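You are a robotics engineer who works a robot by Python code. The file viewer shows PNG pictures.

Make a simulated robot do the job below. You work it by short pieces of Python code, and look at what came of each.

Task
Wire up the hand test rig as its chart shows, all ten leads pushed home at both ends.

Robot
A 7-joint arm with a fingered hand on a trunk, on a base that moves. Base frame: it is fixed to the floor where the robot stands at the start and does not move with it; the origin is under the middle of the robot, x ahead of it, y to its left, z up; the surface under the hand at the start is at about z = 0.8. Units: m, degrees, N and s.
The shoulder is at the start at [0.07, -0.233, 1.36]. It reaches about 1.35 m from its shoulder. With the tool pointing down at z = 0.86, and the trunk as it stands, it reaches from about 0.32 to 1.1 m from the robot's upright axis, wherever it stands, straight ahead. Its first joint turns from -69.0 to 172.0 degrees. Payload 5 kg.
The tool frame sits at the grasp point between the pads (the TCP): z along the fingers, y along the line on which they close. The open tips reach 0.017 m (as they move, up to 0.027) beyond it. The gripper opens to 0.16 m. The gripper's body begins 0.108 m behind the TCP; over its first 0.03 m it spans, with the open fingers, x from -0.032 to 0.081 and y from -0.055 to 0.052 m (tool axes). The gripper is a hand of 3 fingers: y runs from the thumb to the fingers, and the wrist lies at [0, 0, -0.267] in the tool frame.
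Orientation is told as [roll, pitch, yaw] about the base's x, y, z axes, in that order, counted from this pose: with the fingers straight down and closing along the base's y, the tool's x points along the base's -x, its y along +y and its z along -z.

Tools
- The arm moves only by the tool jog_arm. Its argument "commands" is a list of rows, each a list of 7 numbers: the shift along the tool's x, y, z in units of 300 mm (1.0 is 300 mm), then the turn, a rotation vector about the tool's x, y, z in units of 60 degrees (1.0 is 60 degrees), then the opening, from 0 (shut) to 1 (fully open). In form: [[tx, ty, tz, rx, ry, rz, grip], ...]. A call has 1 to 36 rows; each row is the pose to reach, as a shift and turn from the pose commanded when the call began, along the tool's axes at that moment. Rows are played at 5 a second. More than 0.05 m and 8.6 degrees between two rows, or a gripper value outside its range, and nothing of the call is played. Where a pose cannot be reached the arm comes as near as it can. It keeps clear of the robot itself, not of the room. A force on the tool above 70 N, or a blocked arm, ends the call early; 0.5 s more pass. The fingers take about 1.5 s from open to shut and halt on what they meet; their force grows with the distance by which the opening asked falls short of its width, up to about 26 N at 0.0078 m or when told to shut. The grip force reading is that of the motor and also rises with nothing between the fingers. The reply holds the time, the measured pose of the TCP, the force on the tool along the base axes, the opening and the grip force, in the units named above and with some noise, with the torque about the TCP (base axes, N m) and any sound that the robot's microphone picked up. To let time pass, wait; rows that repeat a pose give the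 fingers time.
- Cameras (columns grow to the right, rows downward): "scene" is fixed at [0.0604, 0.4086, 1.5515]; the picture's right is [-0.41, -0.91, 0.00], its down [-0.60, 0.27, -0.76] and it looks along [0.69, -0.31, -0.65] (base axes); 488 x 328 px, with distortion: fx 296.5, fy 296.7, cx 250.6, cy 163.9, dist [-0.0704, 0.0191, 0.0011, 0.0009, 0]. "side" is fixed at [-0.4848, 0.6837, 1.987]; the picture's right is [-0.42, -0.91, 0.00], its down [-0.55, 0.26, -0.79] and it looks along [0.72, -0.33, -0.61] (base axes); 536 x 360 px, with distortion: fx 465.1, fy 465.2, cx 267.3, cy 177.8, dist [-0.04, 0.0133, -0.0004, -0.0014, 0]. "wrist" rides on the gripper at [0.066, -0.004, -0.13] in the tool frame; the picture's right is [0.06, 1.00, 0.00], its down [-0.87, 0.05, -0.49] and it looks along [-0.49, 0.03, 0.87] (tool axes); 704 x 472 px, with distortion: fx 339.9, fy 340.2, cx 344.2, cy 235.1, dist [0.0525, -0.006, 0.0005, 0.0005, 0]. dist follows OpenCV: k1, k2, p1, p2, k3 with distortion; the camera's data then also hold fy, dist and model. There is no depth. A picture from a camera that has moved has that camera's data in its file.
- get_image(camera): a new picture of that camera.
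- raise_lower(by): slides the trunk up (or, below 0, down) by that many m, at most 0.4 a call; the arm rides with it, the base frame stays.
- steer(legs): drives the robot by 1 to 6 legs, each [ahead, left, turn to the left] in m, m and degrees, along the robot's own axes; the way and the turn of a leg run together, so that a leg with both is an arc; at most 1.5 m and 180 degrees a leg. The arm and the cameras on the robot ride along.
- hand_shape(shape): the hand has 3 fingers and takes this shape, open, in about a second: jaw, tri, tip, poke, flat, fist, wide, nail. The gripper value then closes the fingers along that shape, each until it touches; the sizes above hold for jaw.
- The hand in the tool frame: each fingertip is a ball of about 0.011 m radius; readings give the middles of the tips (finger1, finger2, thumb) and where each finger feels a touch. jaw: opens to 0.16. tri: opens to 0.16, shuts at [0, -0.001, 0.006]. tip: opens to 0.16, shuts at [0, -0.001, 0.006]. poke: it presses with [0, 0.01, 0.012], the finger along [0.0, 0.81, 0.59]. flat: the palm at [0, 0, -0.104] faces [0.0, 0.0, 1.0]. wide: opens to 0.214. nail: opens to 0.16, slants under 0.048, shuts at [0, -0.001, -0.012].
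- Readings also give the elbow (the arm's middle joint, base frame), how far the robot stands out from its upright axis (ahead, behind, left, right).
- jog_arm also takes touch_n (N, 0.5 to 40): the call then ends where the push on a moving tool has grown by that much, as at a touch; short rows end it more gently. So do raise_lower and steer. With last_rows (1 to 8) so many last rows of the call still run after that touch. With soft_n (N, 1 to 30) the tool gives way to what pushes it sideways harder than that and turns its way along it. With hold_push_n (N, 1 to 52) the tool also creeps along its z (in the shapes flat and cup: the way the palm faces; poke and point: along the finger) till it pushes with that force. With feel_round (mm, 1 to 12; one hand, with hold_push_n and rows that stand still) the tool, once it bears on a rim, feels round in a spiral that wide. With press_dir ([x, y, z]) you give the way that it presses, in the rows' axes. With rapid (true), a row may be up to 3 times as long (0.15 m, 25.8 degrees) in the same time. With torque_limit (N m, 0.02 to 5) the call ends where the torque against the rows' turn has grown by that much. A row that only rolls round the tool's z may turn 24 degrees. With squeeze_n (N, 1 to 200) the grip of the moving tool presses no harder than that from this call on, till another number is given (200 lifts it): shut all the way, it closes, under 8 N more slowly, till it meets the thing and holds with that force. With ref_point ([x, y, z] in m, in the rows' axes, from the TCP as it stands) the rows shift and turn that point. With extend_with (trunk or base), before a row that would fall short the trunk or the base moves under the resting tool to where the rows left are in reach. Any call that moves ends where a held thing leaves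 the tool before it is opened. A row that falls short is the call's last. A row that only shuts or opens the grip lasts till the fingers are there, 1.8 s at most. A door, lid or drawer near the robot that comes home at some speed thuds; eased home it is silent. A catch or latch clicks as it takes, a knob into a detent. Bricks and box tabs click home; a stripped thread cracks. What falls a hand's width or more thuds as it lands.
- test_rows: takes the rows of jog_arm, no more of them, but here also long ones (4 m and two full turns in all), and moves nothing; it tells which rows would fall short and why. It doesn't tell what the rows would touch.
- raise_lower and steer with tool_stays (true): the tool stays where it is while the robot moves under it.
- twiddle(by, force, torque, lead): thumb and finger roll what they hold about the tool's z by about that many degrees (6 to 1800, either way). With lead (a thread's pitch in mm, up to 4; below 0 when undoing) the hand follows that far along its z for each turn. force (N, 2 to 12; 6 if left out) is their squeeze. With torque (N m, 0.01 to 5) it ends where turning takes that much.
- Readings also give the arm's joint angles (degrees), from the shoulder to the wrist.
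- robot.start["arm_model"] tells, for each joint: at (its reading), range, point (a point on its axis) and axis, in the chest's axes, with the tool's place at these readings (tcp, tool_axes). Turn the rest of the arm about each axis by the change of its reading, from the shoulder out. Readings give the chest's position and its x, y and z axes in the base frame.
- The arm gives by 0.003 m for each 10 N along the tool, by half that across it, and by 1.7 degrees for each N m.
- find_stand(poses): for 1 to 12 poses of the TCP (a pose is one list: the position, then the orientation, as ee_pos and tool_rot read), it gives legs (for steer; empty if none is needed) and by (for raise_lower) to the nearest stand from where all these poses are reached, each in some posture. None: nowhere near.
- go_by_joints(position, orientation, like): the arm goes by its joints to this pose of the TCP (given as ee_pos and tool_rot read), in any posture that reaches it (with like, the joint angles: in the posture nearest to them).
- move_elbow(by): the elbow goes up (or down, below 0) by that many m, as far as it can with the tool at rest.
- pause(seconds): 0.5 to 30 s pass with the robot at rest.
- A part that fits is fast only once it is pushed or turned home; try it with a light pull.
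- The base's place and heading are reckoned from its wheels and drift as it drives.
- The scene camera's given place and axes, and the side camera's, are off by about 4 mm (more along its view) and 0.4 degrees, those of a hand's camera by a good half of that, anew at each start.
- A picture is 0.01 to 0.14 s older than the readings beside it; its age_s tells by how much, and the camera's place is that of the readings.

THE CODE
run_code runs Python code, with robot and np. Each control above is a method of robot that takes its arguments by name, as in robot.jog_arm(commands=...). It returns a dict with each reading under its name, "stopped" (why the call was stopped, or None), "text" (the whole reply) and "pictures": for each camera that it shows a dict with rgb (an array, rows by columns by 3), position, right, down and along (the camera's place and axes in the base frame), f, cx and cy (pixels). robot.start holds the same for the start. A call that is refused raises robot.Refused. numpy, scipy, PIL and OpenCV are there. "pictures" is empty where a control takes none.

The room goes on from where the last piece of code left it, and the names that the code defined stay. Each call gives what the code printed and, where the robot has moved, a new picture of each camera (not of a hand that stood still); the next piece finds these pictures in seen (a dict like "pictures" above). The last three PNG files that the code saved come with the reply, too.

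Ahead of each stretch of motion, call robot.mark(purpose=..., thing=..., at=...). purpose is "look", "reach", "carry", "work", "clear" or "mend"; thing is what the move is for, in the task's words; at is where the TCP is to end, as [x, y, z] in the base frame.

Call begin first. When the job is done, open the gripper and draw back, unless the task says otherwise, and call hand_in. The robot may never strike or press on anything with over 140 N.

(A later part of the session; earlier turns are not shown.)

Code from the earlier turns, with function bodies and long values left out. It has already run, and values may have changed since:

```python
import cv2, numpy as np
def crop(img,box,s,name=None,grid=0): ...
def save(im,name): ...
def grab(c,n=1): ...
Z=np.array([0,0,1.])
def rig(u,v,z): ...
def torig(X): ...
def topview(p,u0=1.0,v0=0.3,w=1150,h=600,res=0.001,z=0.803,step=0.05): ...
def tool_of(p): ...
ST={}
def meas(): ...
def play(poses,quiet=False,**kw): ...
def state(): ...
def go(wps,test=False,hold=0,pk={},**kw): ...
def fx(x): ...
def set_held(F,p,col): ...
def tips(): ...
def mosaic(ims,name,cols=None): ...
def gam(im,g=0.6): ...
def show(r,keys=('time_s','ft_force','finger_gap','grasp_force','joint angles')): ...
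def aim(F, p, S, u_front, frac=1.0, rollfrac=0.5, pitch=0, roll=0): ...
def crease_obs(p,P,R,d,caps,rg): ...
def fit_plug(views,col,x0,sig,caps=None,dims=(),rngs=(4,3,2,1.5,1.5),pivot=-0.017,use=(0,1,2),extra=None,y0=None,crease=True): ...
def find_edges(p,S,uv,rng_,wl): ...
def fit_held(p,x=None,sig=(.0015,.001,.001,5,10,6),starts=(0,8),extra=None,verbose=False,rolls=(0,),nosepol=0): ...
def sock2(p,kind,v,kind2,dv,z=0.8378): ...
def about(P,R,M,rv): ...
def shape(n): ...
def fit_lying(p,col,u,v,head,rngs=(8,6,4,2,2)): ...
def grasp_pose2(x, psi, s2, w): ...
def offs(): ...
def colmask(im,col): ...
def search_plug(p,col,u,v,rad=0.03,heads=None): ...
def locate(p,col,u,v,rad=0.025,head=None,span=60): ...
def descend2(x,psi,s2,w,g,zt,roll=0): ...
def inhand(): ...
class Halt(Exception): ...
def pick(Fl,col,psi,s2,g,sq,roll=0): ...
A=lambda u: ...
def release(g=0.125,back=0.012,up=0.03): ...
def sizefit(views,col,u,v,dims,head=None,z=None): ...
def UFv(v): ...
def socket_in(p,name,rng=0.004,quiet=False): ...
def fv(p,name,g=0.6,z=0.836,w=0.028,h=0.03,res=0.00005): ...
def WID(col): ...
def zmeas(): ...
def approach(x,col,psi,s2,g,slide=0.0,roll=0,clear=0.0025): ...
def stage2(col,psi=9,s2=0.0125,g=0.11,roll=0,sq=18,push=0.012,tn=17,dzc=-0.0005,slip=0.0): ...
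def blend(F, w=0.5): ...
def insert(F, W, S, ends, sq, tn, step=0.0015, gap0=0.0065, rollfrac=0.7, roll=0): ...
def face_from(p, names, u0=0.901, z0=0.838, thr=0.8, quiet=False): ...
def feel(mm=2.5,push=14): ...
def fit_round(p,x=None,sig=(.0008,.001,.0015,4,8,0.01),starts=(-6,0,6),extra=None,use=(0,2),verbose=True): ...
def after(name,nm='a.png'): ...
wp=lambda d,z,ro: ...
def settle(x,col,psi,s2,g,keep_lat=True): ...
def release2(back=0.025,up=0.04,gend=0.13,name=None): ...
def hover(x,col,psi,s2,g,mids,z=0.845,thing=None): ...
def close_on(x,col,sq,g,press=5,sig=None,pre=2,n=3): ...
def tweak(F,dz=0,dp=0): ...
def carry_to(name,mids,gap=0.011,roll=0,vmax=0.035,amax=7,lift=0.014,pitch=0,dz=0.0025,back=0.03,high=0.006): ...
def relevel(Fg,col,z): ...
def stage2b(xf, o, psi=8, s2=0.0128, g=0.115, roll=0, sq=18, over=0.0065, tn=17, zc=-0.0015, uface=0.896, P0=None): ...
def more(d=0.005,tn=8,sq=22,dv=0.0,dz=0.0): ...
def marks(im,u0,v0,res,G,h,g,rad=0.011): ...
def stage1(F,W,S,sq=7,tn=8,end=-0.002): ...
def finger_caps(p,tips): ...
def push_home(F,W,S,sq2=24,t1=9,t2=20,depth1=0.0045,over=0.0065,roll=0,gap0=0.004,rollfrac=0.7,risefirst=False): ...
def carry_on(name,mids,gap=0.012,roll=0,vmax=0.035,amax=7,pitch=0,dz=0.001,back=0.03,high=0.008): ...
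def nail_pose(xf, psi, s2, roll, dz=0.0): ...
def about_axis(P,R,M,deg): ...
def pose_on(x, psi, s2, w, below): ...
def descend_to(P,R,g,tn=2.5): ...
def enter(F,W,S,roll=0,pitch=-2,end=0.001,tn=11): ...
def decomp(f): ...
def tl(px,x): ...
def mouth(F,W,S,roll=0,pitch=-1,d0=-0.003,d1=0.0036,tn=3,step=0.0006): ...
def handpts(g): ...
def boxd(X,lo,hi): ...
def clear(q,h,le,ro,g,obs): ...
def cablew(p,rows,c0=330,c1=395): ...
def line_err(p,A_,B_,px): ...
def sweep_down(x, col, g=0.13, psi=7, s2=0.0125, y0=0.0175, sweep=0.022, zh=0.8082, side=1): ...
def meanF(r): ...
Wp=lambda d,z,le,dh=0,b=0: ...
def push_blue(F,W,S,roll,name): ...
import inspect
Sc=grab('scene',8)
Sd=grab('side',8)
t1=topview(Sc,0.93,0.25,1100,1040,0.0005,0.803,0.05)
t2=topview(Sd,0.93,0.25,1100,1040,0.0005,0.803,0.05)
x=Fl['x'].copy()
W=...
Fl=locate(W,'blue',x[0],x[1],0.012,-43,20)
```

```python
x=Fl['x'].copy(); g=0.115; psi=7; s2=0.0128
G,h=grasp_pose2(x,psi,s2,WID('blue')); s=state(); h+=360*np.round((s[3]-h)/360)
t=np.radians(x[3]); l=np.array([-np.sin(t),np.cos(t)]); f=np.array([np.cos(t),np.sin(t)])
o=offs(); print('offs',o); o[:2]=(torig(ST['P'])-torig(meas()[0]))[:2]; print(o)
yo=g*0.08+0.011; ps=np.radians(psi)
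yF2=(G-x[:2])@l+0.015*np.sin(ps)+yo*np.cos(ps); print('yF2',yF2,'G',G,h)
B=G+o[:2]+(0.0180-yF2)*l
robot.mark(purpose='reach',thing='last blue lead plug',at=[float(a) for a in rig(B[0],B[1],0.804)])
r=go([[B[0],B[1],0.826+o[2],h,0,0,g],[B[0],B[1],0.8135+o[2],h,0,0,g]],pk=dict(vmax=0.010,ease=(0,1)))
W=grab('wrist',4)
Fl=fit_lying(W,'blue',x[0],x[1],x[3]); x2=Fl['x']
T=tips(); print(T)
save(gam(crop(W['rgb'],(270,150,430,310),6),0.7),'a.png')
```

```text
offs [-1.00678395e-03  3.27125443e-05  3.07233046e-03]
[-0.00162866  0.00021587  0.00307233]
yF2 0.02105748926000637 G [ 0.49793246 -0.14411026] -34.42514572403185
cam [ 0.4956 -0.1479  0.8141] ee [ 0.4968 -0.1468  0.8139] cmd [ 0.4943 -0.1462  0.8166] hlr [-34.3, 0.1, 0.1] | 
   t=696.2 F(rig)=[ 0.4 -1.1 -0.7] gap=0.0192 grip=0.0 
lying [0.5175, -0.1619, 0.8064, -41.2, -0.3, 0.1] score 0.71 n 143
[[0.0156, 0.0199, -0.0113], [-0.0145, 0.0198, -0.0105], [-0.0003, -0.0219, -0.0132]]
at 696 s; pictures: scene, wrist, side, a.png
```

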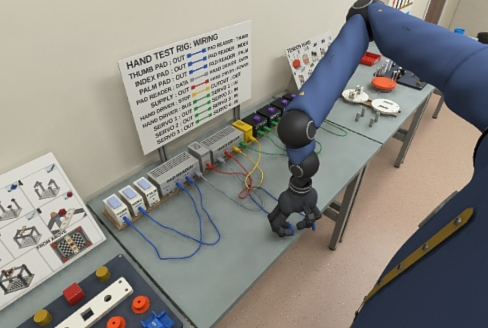

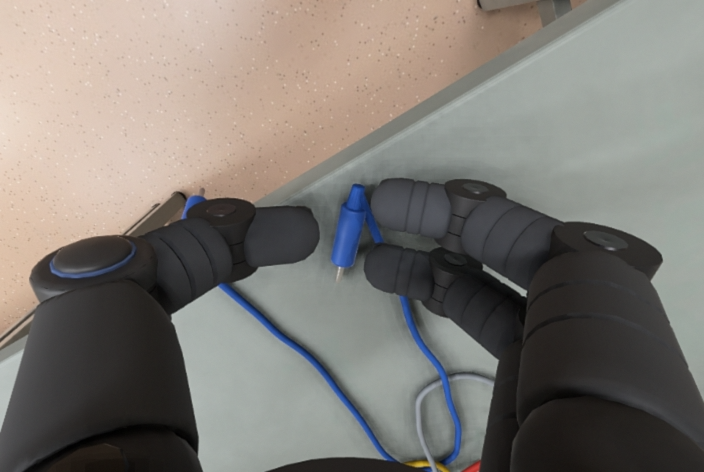

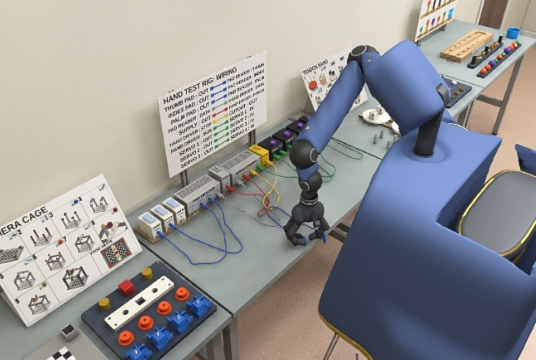

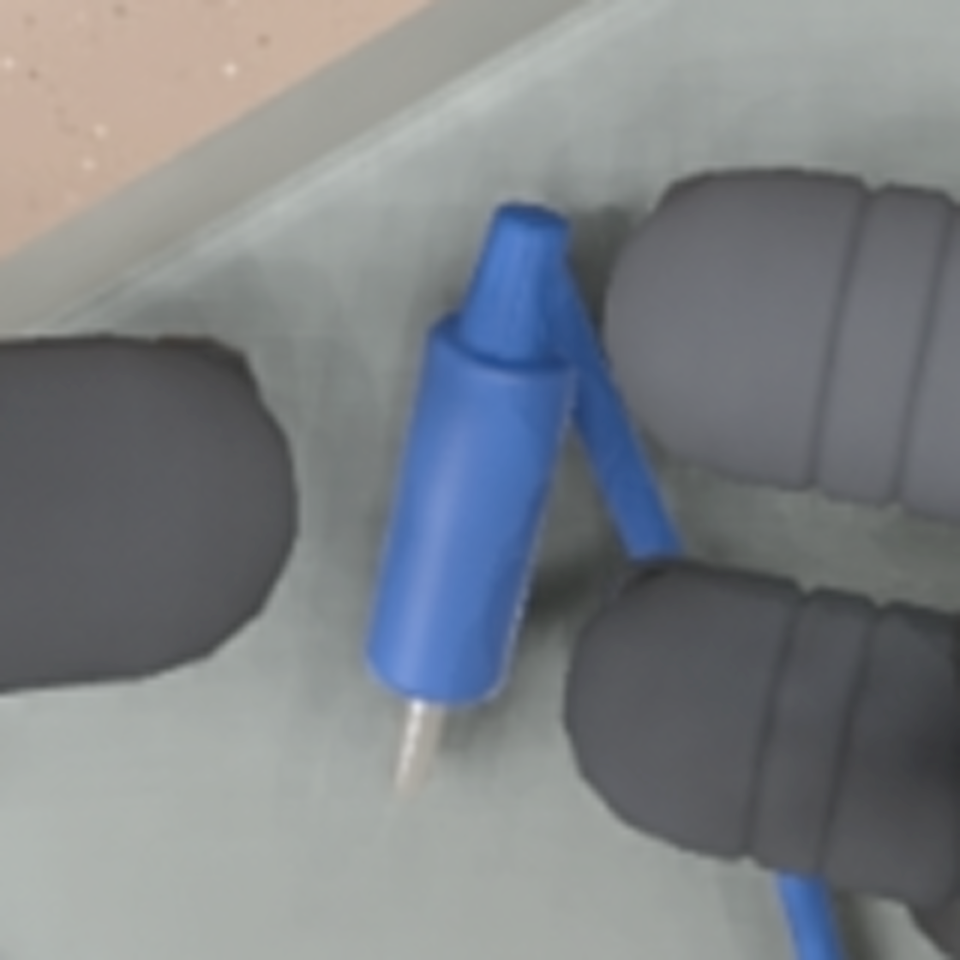

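```python
def fingers_in(x,W):
    P,R=tool_of(W); t=np.radians(x[3]); f=np.array([np.cos(t),np.sin(t)]); l=np.array([-np.sin(t),np.cos(t)])
    out=[]
    for tp in tips():
        q=torig(P+R@np.array(tp)); d=q[:2]-x[:2]; out.append([d@f*1e3,d@l*1e3,(q[2]-0.8005)*1e3])
    return np.round(out,1)
x=x2.copy(); fi=fingers_in(x,W); print(fi)
s=state(); o=offs()
d=f*(-12.5-fi[1,0])*1e-3+l*(17.8-fi[1,1])*1e-3; print('corr',d)
Gc=s[:2]+d
r=go([[*Gc,0.807+o[2],s[3],0,0,g],[*Gc,0.7985+o[2],s[3],0,0,g]],pk=dict(vmax=0.003,ease=(0,0),smooth=0.1),touch_n=2.5)
W=grab('wrist',4); print('z',zmeas())
Fl=fit_lying(W,'blue',x[0],x[1],x[3]); x2=Fl['x']; print(fingers_in(x2,W))
save(gam(crop(W['rgb'],(270,150,430,310),6),0.7),'a.png')
```

```text
[[-43.6  14.   24.9]
 [-13.7  17.5  24.1]
 [-22.8 -25.6  26.8]]
corr [ 0.00109828 -0.00056902]
cam [ 0.4969 -0.147   0.8025] ee [ 0.4999 -0.1472  0.8022] cmd [ 0.4969 -0.1471  0.8025] hlr [-34.3, 0.0, 0.1] | stopped in row 6: the force on the tool changed by as much as was aske
   t=698.1 F(rig)=[-0.5  1.3  1.4] gap=0.0193 grip=0.0 
z 0.8023321621845957
lying [0.5174, -0.1607, 0.8064, -41.1, -0.2, 0.1] score 0.69 n 151
[[-42.4  14.8  13.3]
 [-12.4  18.4  14.1]
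 [-21.6 -24.8  15.1]]
at 698 s; pictures: scene, wrist, side, a.png
```

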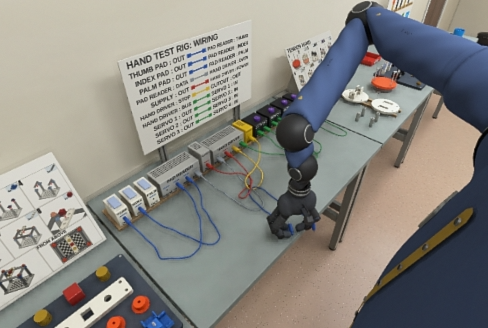

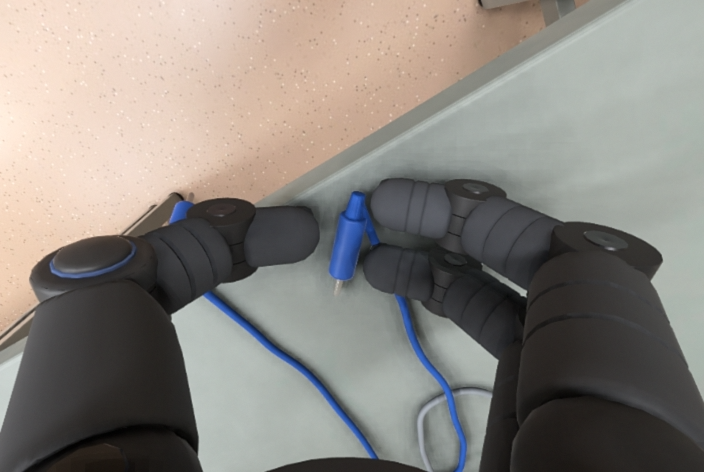

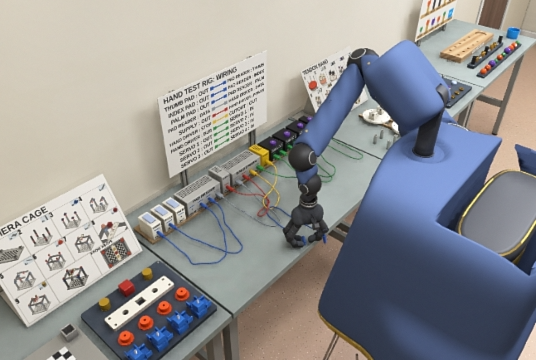

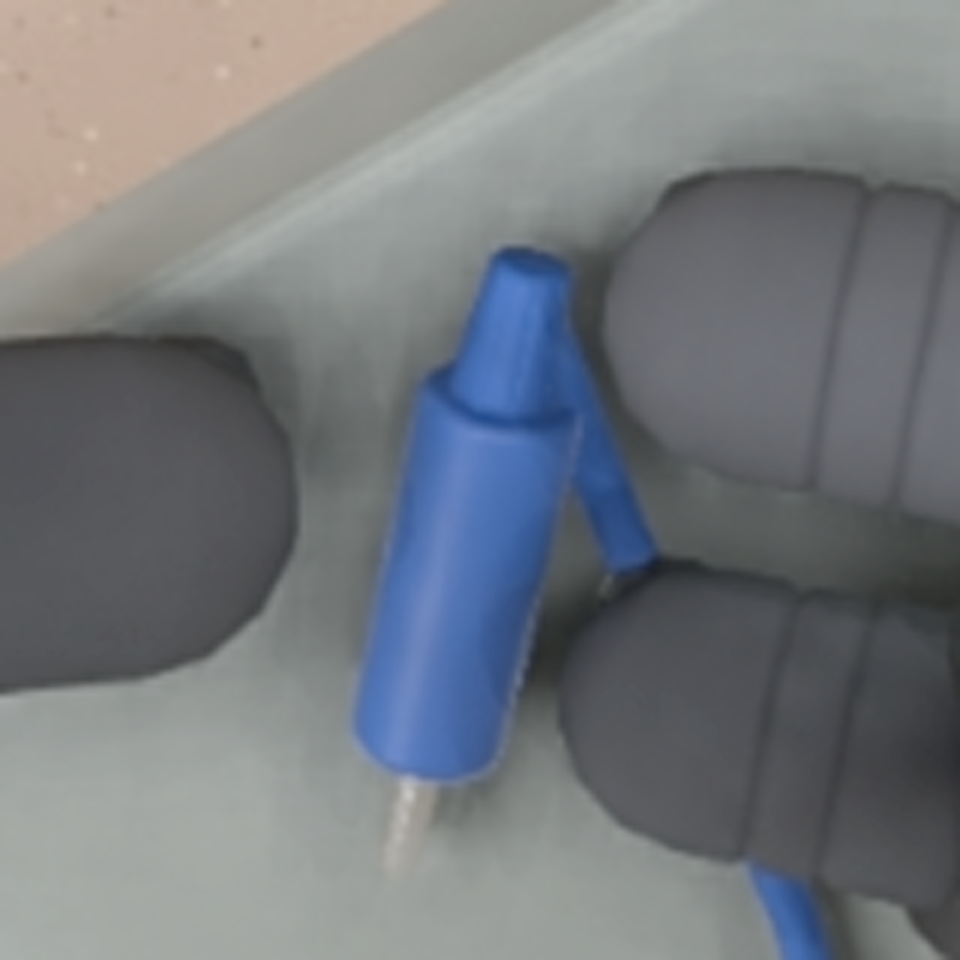

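```python
x=x2.copy()
xg=x.copy(); xg[:2]-=l*0.003; xg[2]+=0.002
F=close_on(xg,'blue',24,g,press=4,pre=1,n=4)
W=F['W']
save(gam(crop(W['rgb'],(270,150,430,310),6),0.7),'a.png')
```

```text
cam [ 0.4968 -0.1469  0.8006] ee [ 0.4985 -0.1476  0.801 ] cmd [ 0.4968 -0.1469  0.8006] hlr [-34.2, 0.1, 0.0] | 
   t=700.3 F(rig)=[-0.5  0.4  3.7] gap=0.0026 grip=4.9 > mean force: [-0.05, 0.36, 2.75] > touch: [[0.0143, 0.0002, -0.0063], [-0.0152, 0.0044, -0.0071], [0.0005, -0.0077, -0.0068]]
grasped [0.5144, -0.1605, 0.8075, -38.8, -3.4, 0.1] score 0.37 [[-38.4, 6.8, 2.7], [-7.7, 13.0, 4.5], [-21.0, -14.9, 4.4]]
at 700 s; pictures: scene, wrist, side, a.png
```

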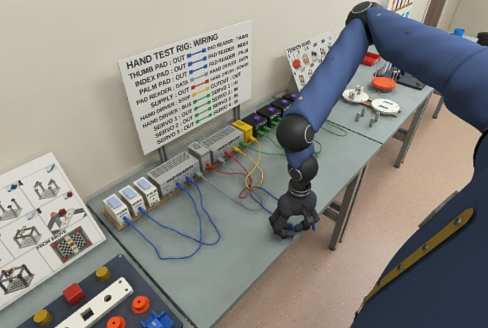

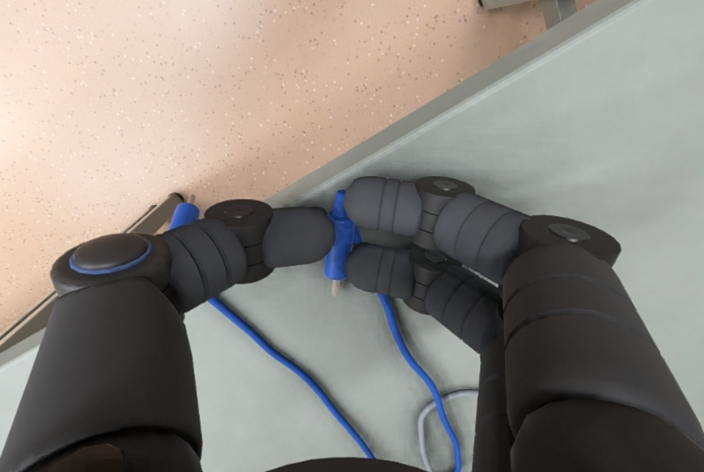

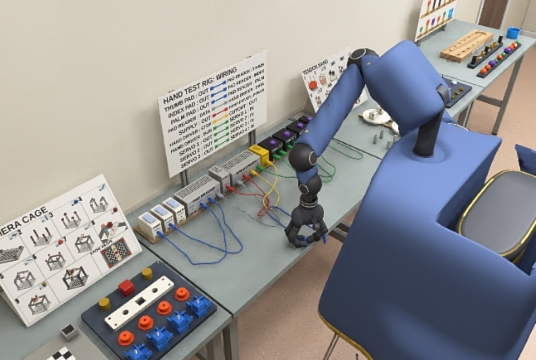

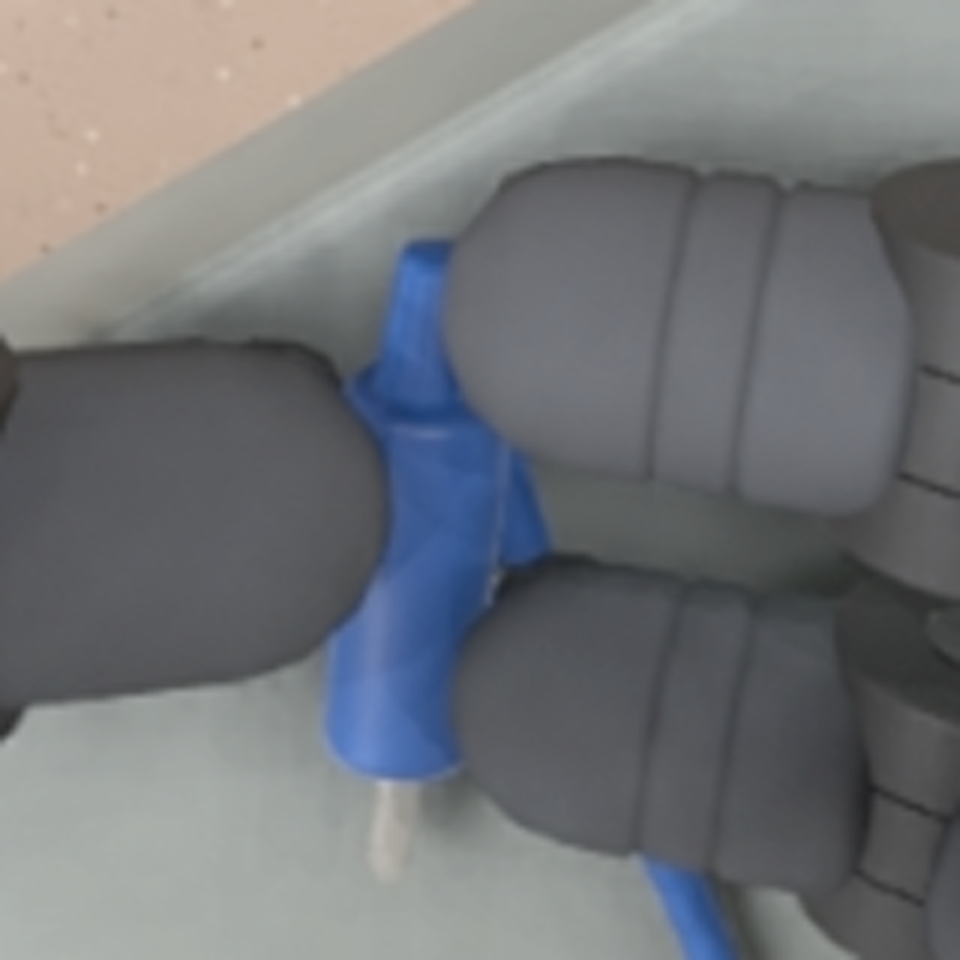

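```python
robot.mark(purpose='carry',thing='last blue lead, drawn out from under the other leads',at=[float(a) for a in rig(0.50,-0.145,0.83)])
s=state(); s[6]=0
r=go([[s[0],s[1],s[2]+0.001,*s[3:]],[s[0]+0.002,s[1]+0.002,s[2]+0.012,*s[3:]],[s[0]+0.012,s[1]+0.012,s[2]+0.035,*s[3:]]],pk=dict(vmax=0.006,ease=(2,1)))
W=grab('wrist',4)
F=fit_round(W,use=(0,1,2)); set_held(F,W,'blue'); print(inhand())
save(gam(crop(W['rgb'],(270,150,430,310),6),0.7),'a.png')
```

```text
cam [ 0.5083 -0.1348  0.8358] ee [ 0.5098 -0.1352  0.8355] cmd [ 0.5088 -0.1349  0.8356] hlr [-34.3, 0.0, 0.0] | 
   t=702.6 F(rig)=[ 0.1  0.3 -0.4] gap=0.0007 grip=21.2 > touch: [[0.01, 0.0017, -0.0027], [-0.0139, 0.0042, -0.004], [-0.0041, -0.0058, -0.0028]]
    [0.5257, -0.1478, 0.8416, -37.6, -5.1, 0.1] 0.4 58
    [0.5257, -0.1478, 0.8415, -37.6, -5.1, 0.1] 0.39 58
    [0.5257, -0.1478, 0.8416, -37.5, -5.0, 0.1] 0.4 57
fit [0.5257, -0.1478, 0.8416, -37.5, -5.0, 0.1] score 0.40 n 57 W 12.3 tip [ 0.5367 -0.1562  0.8404]
[[-38.1, 7.3, 2.1], [-7.7, 12.9, 5.2], [-20.8, -13.8, 5.4]]
at 703 s; pictures: scene, wrist, side, a.png
```

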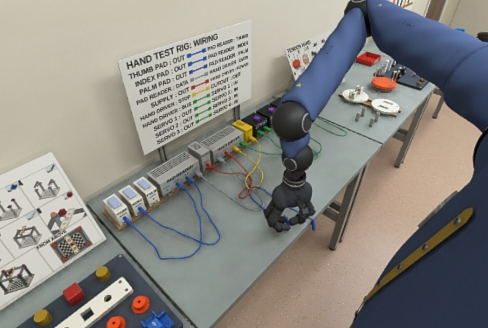

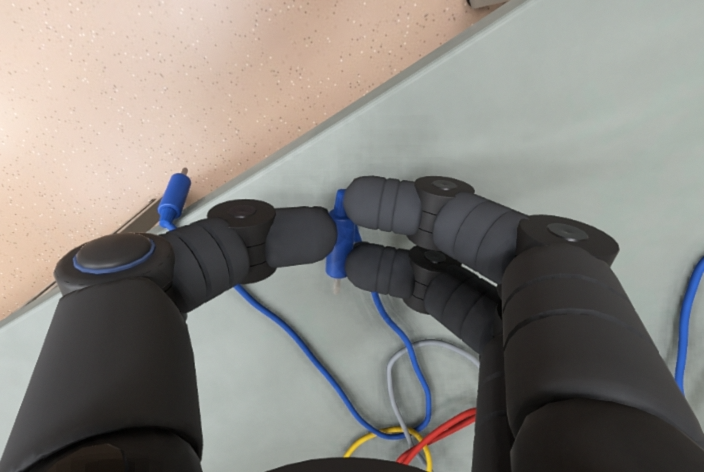

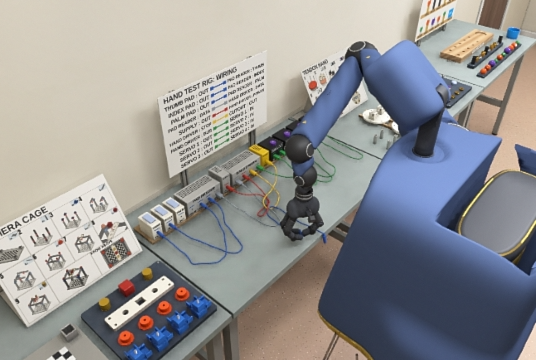

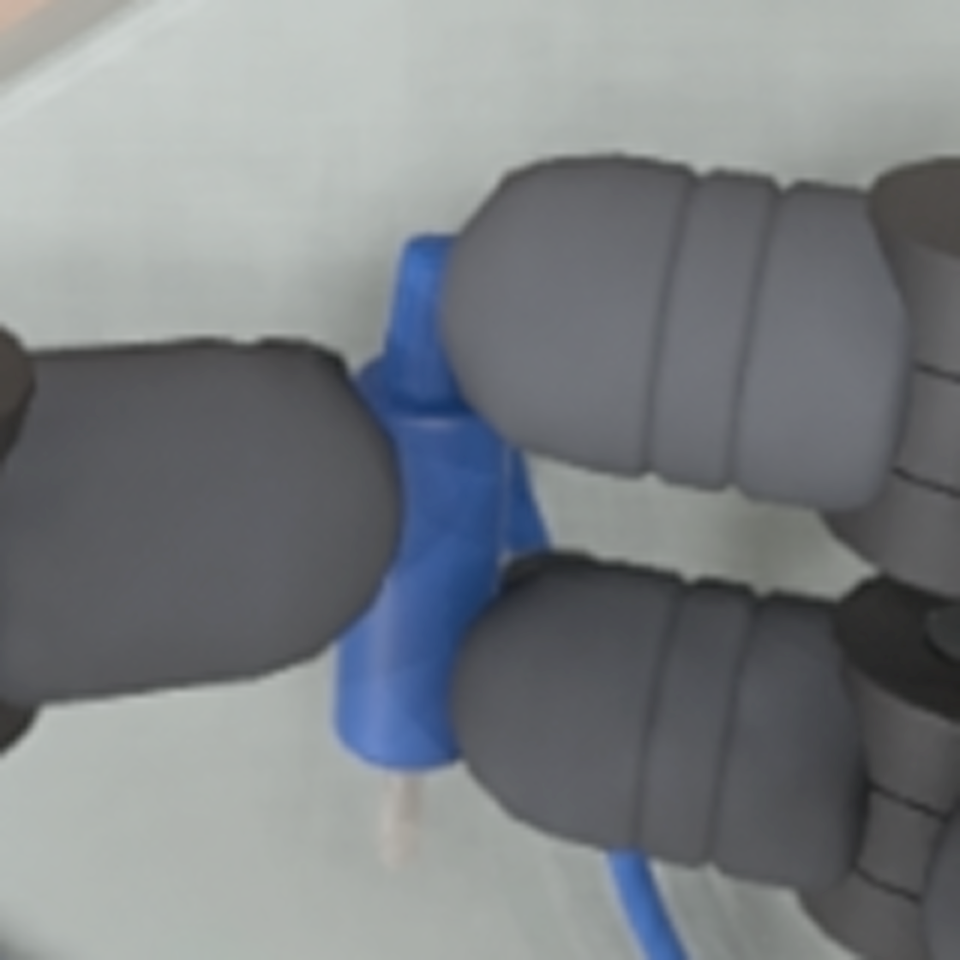

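```python
robot.mark(purpose='carry',thing='last blue lead, drawn out from under the other leads',at=[float(a) for a in rig(0.50,0.11,0.865)])
r=go([[0.505,-0.05,0.85,-45,0,0,0],[0.50,0.11,0.865,-55,0,0,0]],pk=dict(vmax=0.010,ease=(1,1)),touch_n=3.5)
Sc=grab('scene',6); W=grab('wrist',3)
save(topview(Sc,0.93,0.25,1300,1040,0.0005,0.803,0.05),'a.png')
save(gam(crop(W['rgb'],(270,150,430,310),4),0.7),'b.png')
```

```text
cam [0.4999 0.1105 0.8663] ee [0.4995 0.1096 0.8663] cmd [0.5   0.11  0.865] hlr [-55.1, -0.4, 0.1] | 
   t=712.8 F(rig)=[-0.3  0.1 -0.5] gap=0.0006 grip=24.0 > touch: [[0.0092, 0.0018, -0.0015], [-0.0144, 0.0043, -0.0028], [-0.0043, -0.0055, -0.0031]]
at 714 s; pictures: scene, wrist, side, a.png, b.png
```

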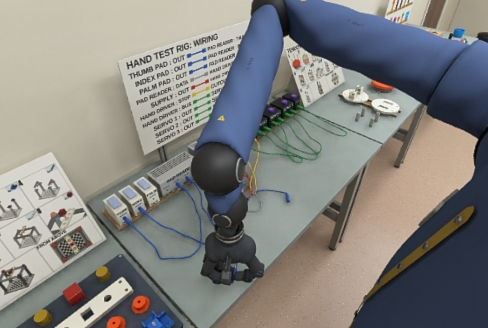

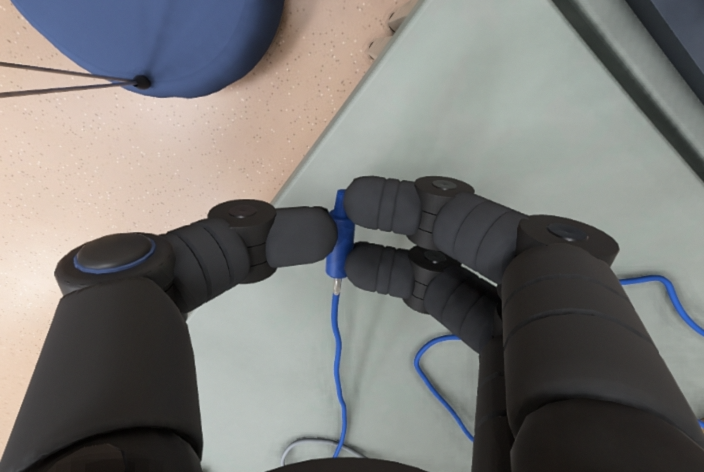

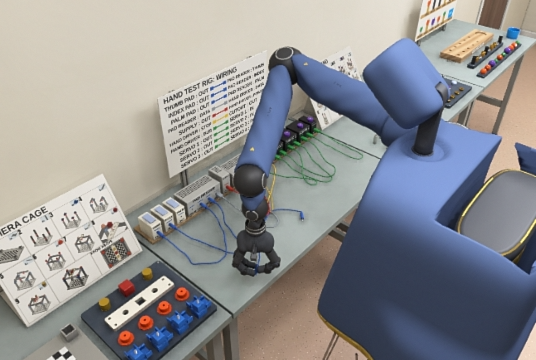

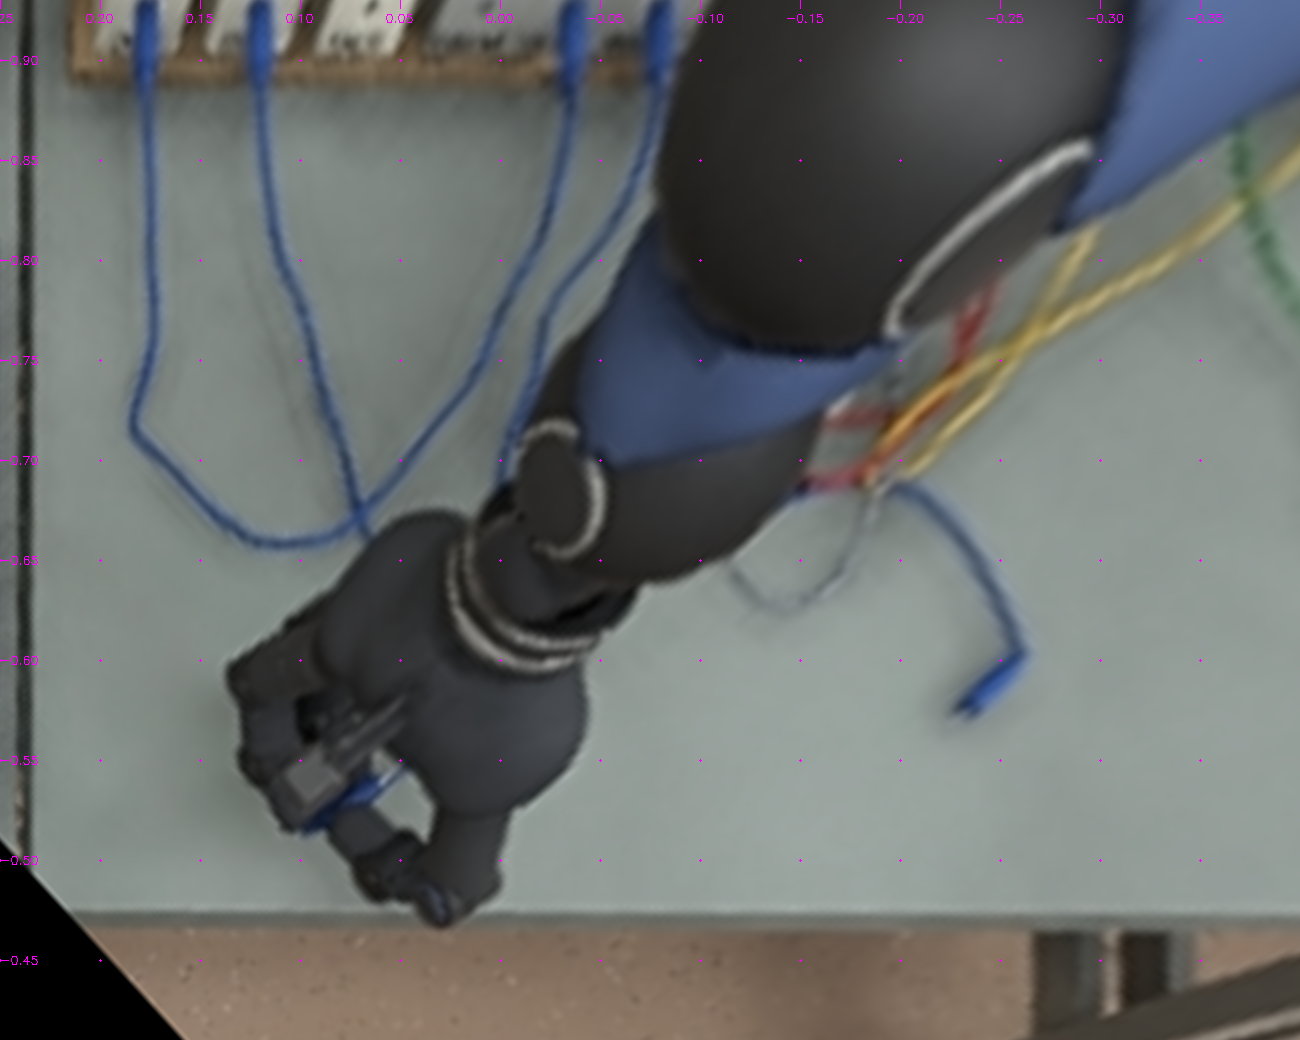

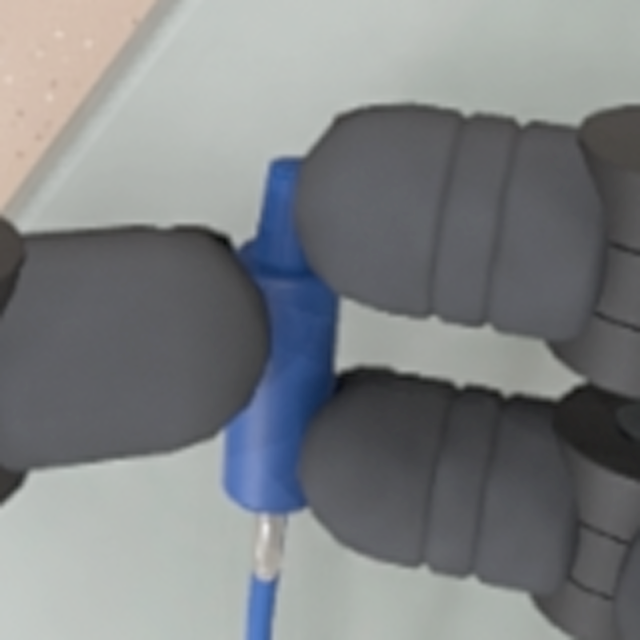

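```python
robot.mark(purpose='carry',thing='last blue lead plug, turned to unfold its cable',at=[float(a) for a in rig(0.53,0.165,0.815)])
r=go([[0.515,0.135,0.855,0,0,0,0],[0.53,0.165,0.822,55,0,0,0]],pk=dict(vmax=0.012,amax=7,ease=(1,2)),touch_n=3.5)
Sc=grab('scene',6); W=grab('wrist',4)
F=fit_round(W,use=(0,1,2)); set_held(F,W,'blue'); print(inhand())
save(topview(Sc,0.93,0.25,1300,1040,0.0005,0.803,0.05),'a.png')
save(gam(crop(W['rgb'],(250,120,430,310),5),0.7),'b.png')
```

```text
cam [0.5302 0.1647 0.8228] ee [0.5311 0.1645 0.8223] cmd [0.53  0.165 0.822] hlr [55.2, 0.2, 0.0] | 
   t=718.0 F(rig)=[-0.  -0.8  0. ] gap=0.0 grip=23.8 > touch: [[0.0101, 0.0027, -0.0013], [-0.0145, 0.005, -0.0028], [-0.0035, -0.0063, -0.0024]]
    [0.5436, 0.1819, 0.8289, 54.7, -5.2, 0.1] 0.76 73
    [0.5436, 0.1819, 0.8289, 54.7, -5.2, 0.1] 0.76 73
    [0.5436, 0.1819, 0.8289, 54.7, -5.2, 0.1] 0.76 73
fit [0.5436, 0.1819, 0.8289, 54.7, -5.2, 0.1] score 0.76 n 73 W 11.0 tip [0.5516 0.1931 0.8277]
[[-37.7, 9.4, 1.5], [-7.1, 13.4, 4.9], [-22.2, -13.5, 3.6]]
at 718 s; pictures: scene, wrist, side, a.png, b.png
```

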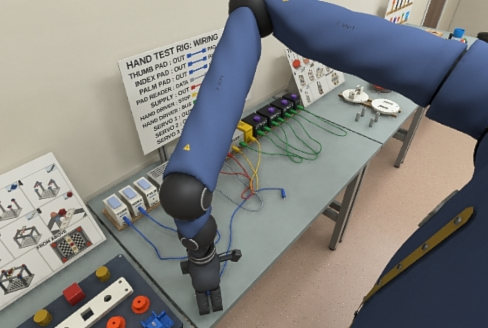

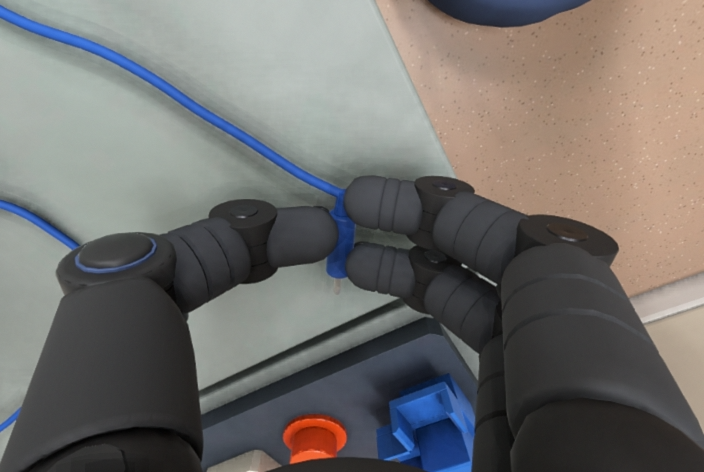

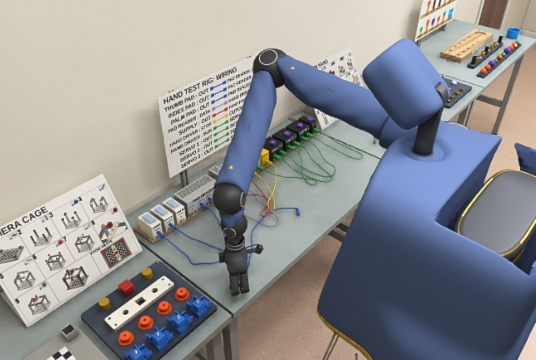

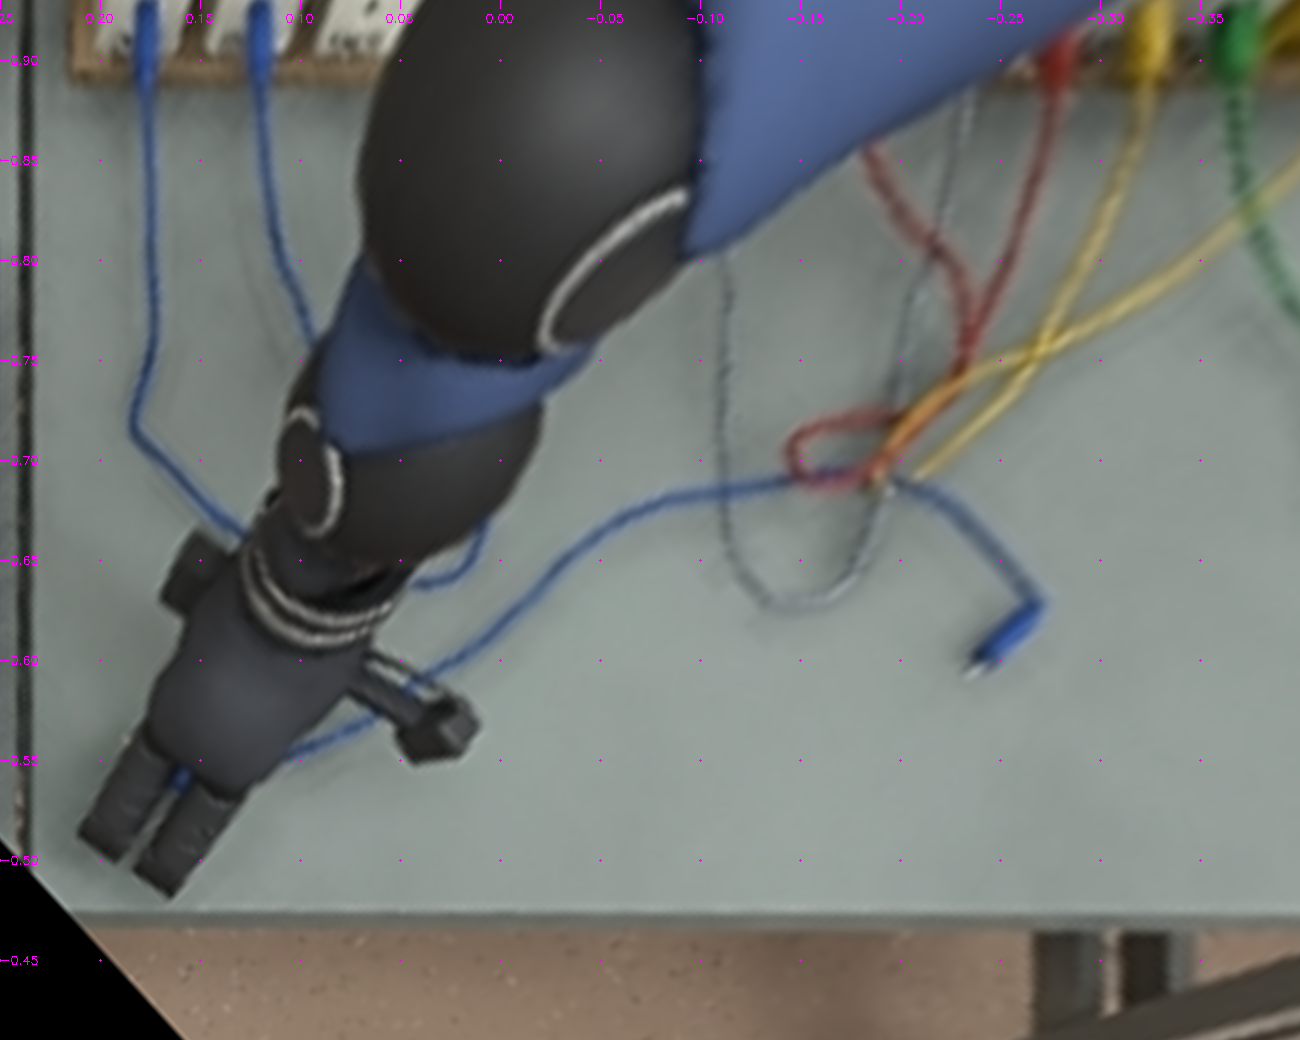

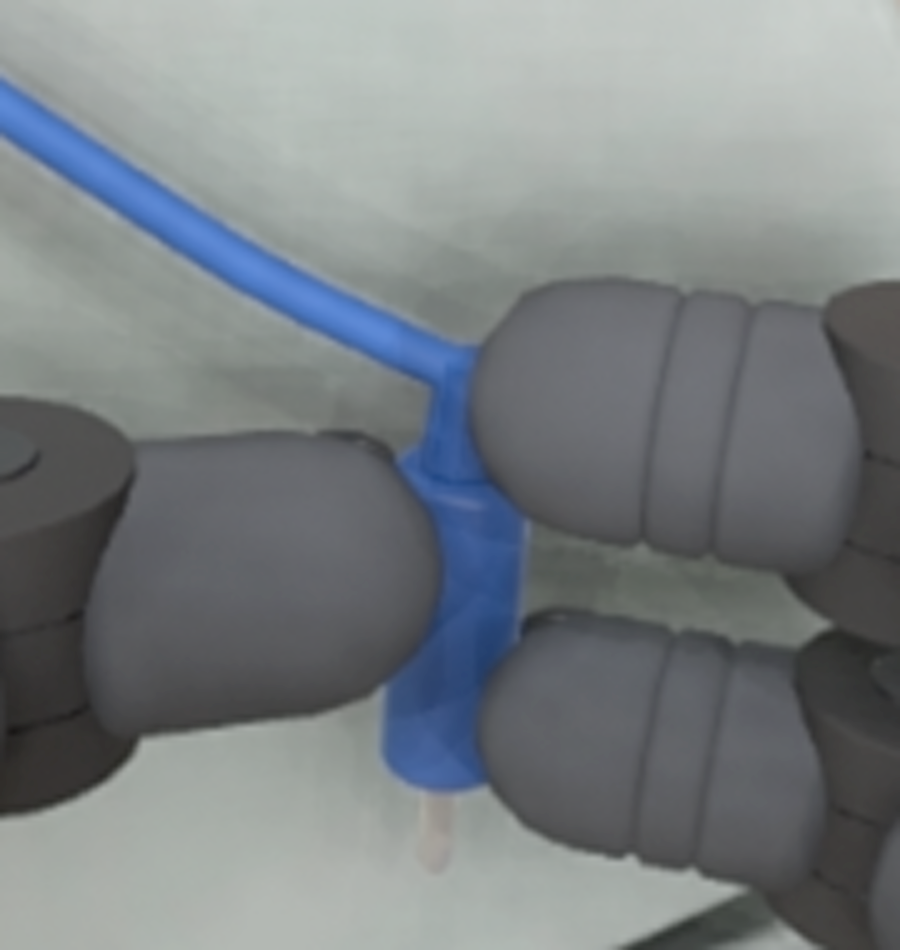

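```python
robot.mark(purpose='mend',thing='last blue lead plug, firmer grip after unfolding its cable',at=[float(a) for a in rig(0.527,0.161,0.80)])
s=state(); o=offs(); print(o)
r=go([[s[0],s[1],0.804+o[2],s[3],0,0,0],[s[0],s[1],0.796+o[2],s[3],0,0,0]],pk=dict(vmax=0.005,ease=(0,0),smooth=0.1),touch_n=2.5)
print('z',zmeas())
P0=ST['P'].copy(); R0=ST['R']
r=play([(P0+0.0003*Z,R0,0.06),(P0+0.0008*Z,R0,0.09),(P0+0.001*Z,R0,0.125),(P0+0.001*Z,R0,0.125)])
W=grab('wrist',4)
Fl=fit_lying(W,'blue',0.5436,0.1819,54.7); x=Fl['x'].copy(); print(fingers_in(x,W))
save(gam(crop(W['rgb'],(250,120,430,310),5),0.7),'b.png')
```

```text
[-0.00047469  0.00101549 -0.00063035]
cam [0.5309 0.1637 0.803 ] ee [0.5331 0.1655 0.8019] cmd [0.5309 0.1637 0.803 ] hlr [55.0, 0.2, 0.0] | stopped in row 6: the force on the tool changed by as much as was aske
   t=719.8 F(rig)=[-0.3 -0.6  0.3] gap=0.0 grip=24.2 > touch: [[0.0108, 0.0022, -0.002], [-0.014, 0.0049, -0.0026], [-0.0024, -0.0062, -0.0038]]
z 0.8024623115270565
cam [0.5291 0.1643 0.804 ] ee [0.5307 0.1659 0.8027] cmd [0.5309 0.1637 0.804 ] hlr [-23.6, 0.0, -0.0] | 
   t=721.7 F(rig)=[ 0.   0.9 -0.3] gap=0.0179 grip=0.1 
lying [0.5378, 0.1816, 0.8063, 76.4, -0.7, 0.1] score 0.77 n 143
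[[-25.5  28.1  15.2]
 [  1.8  17.8  15.6]
 [-26.5 -15.5  17.1]]
at 722 s; pictures: scene, wrist, side, b.png
```

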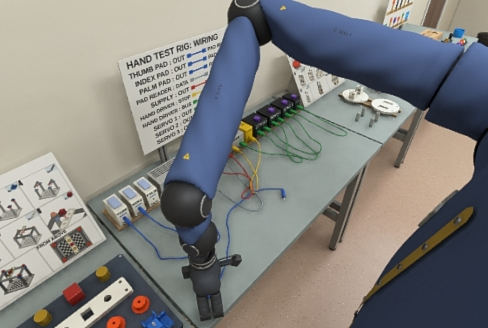

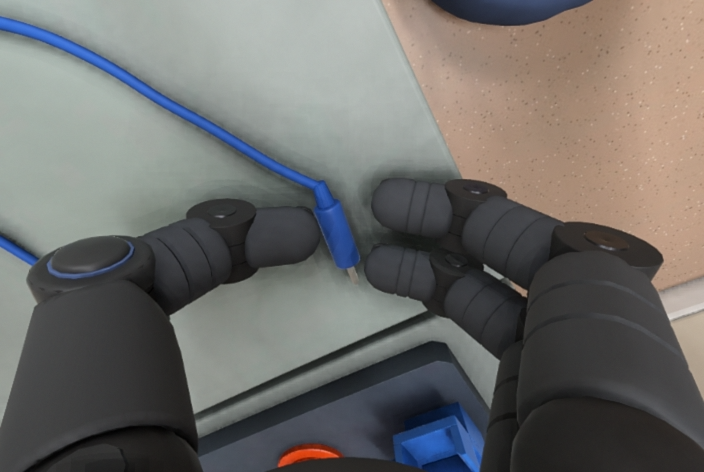

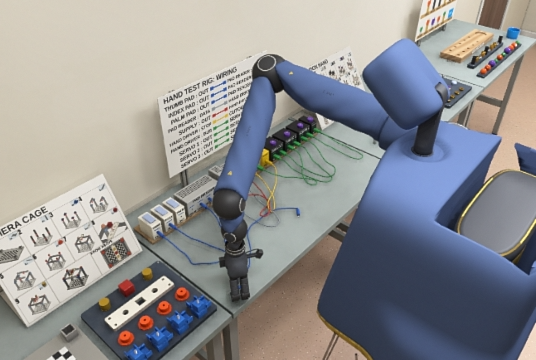

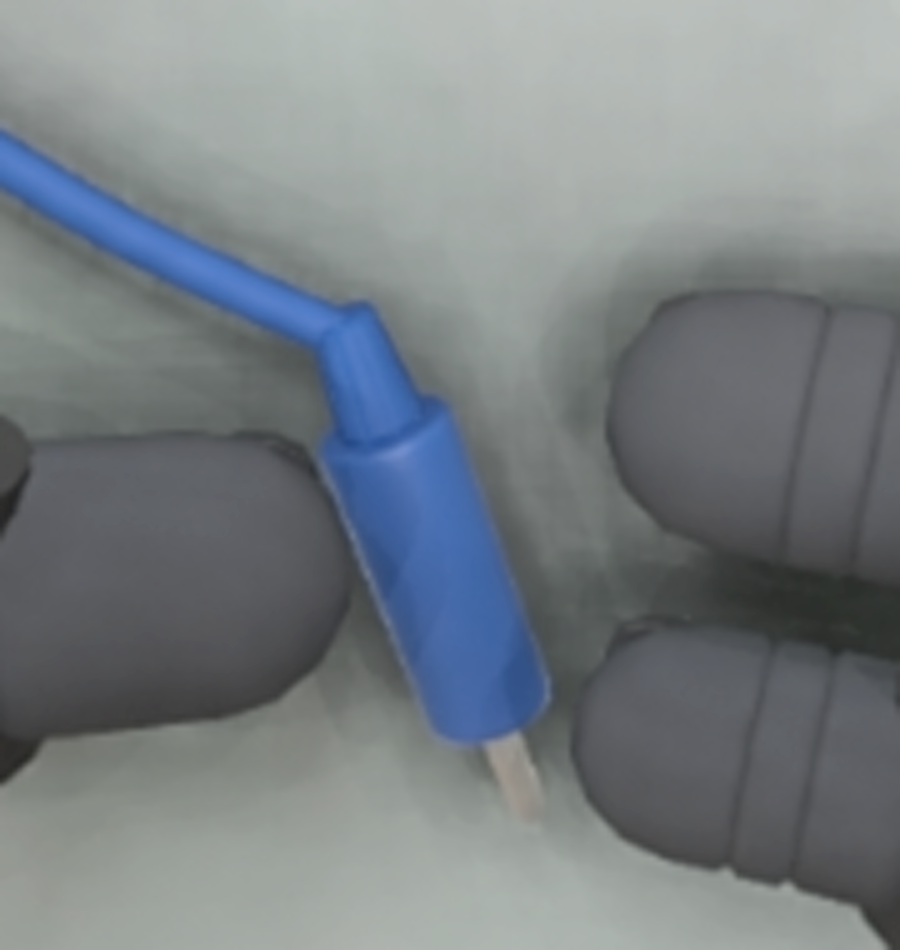

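```python
G,h=grasp_pose2(x,7,0.0125,WID('blue')); s=state(); o=offs(); print(G,h,s,o)
d=G-torig(meas()[0])[:2]
r=go([[s[0]+d[0],s[1]+d[1],s[2],h,0,0,0.125]],pk=dict(vmax=0.004,amax=7,ease=(0,0)))
W=grab('wrist',3); Fl=fit_lying(W,'blue',x[0],x[1],x[3]); x=Fl['x'].copy(); print(fingers_in(x,W))
settle(x,'blue',7,0.0125,0.125,keep_lat=False)
W=grab('wrist',3); Fl=fit_lying(W,'blue',x[0],x[1],x[3]); x=Fl['x'].copy(); fi=fingers_in(x,W); print(fi,zmeas())
if -14.5<fi[1,0]<-11:
    F=close_on(x,'blue',24,0.125,pre=1,n=4); W=F['W']
save(gam(crop(W['rgb'],(250,120,430,310),5),0.7),'b.png')
```

```text
[0.53258985 0.15647958] 83.39001079490643 [  0.53086943   0.16367201   0.80402462 -23.6         -0.
   0.           0.125     ] [ 0.00115006 -0.00080437  0.00058359]
cam [0.5338 0.1579 0.8038] ee [0.5348 0.1575 0.8034] cmd [0.5343 0.1559 0.804 ] hlr [83.6, -0.0, -0.0] | 
   t=725.4 F(rig)=[0.3 0.9 0.3] gap=0.018 grip=0.0 
lying [0.5303, 0.1857, 0.8065, 96.8, 0.1, -0.0] score 0.12 n 71
[[-52.1  -5.3  15. ]
 [-40.3  21.4  15.4]
 [ -8.5  -8.7  17. ]]
cam [0.5339 0.1608 0.7994] ee [0.5346 0.1599 0.7988] cmd [0.5339 0.1608 0.7994] hlr [103.6, 0.0, 0.1] | stopped in row 5: the force on the tool changed by as much as was aske
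   t=727.1 F(rig)=[0.1 0.5 0.8] gap=0.0198 grip=0.0 > touch: [-, -, [0.0, -0.0222, -0.0022]]
lying [0.5227, 0.1868, 0.8065, 115.8, 0.1, -0.0] score 0.11 n 72
[[-52.2  -4.4  10.5]
 [-40.9  22.5  10.9]
 [ -8.2  -7.3  12.4]] 0.7990783224096254
at 727 s; pictures: scene, wrist, side, b.png
```

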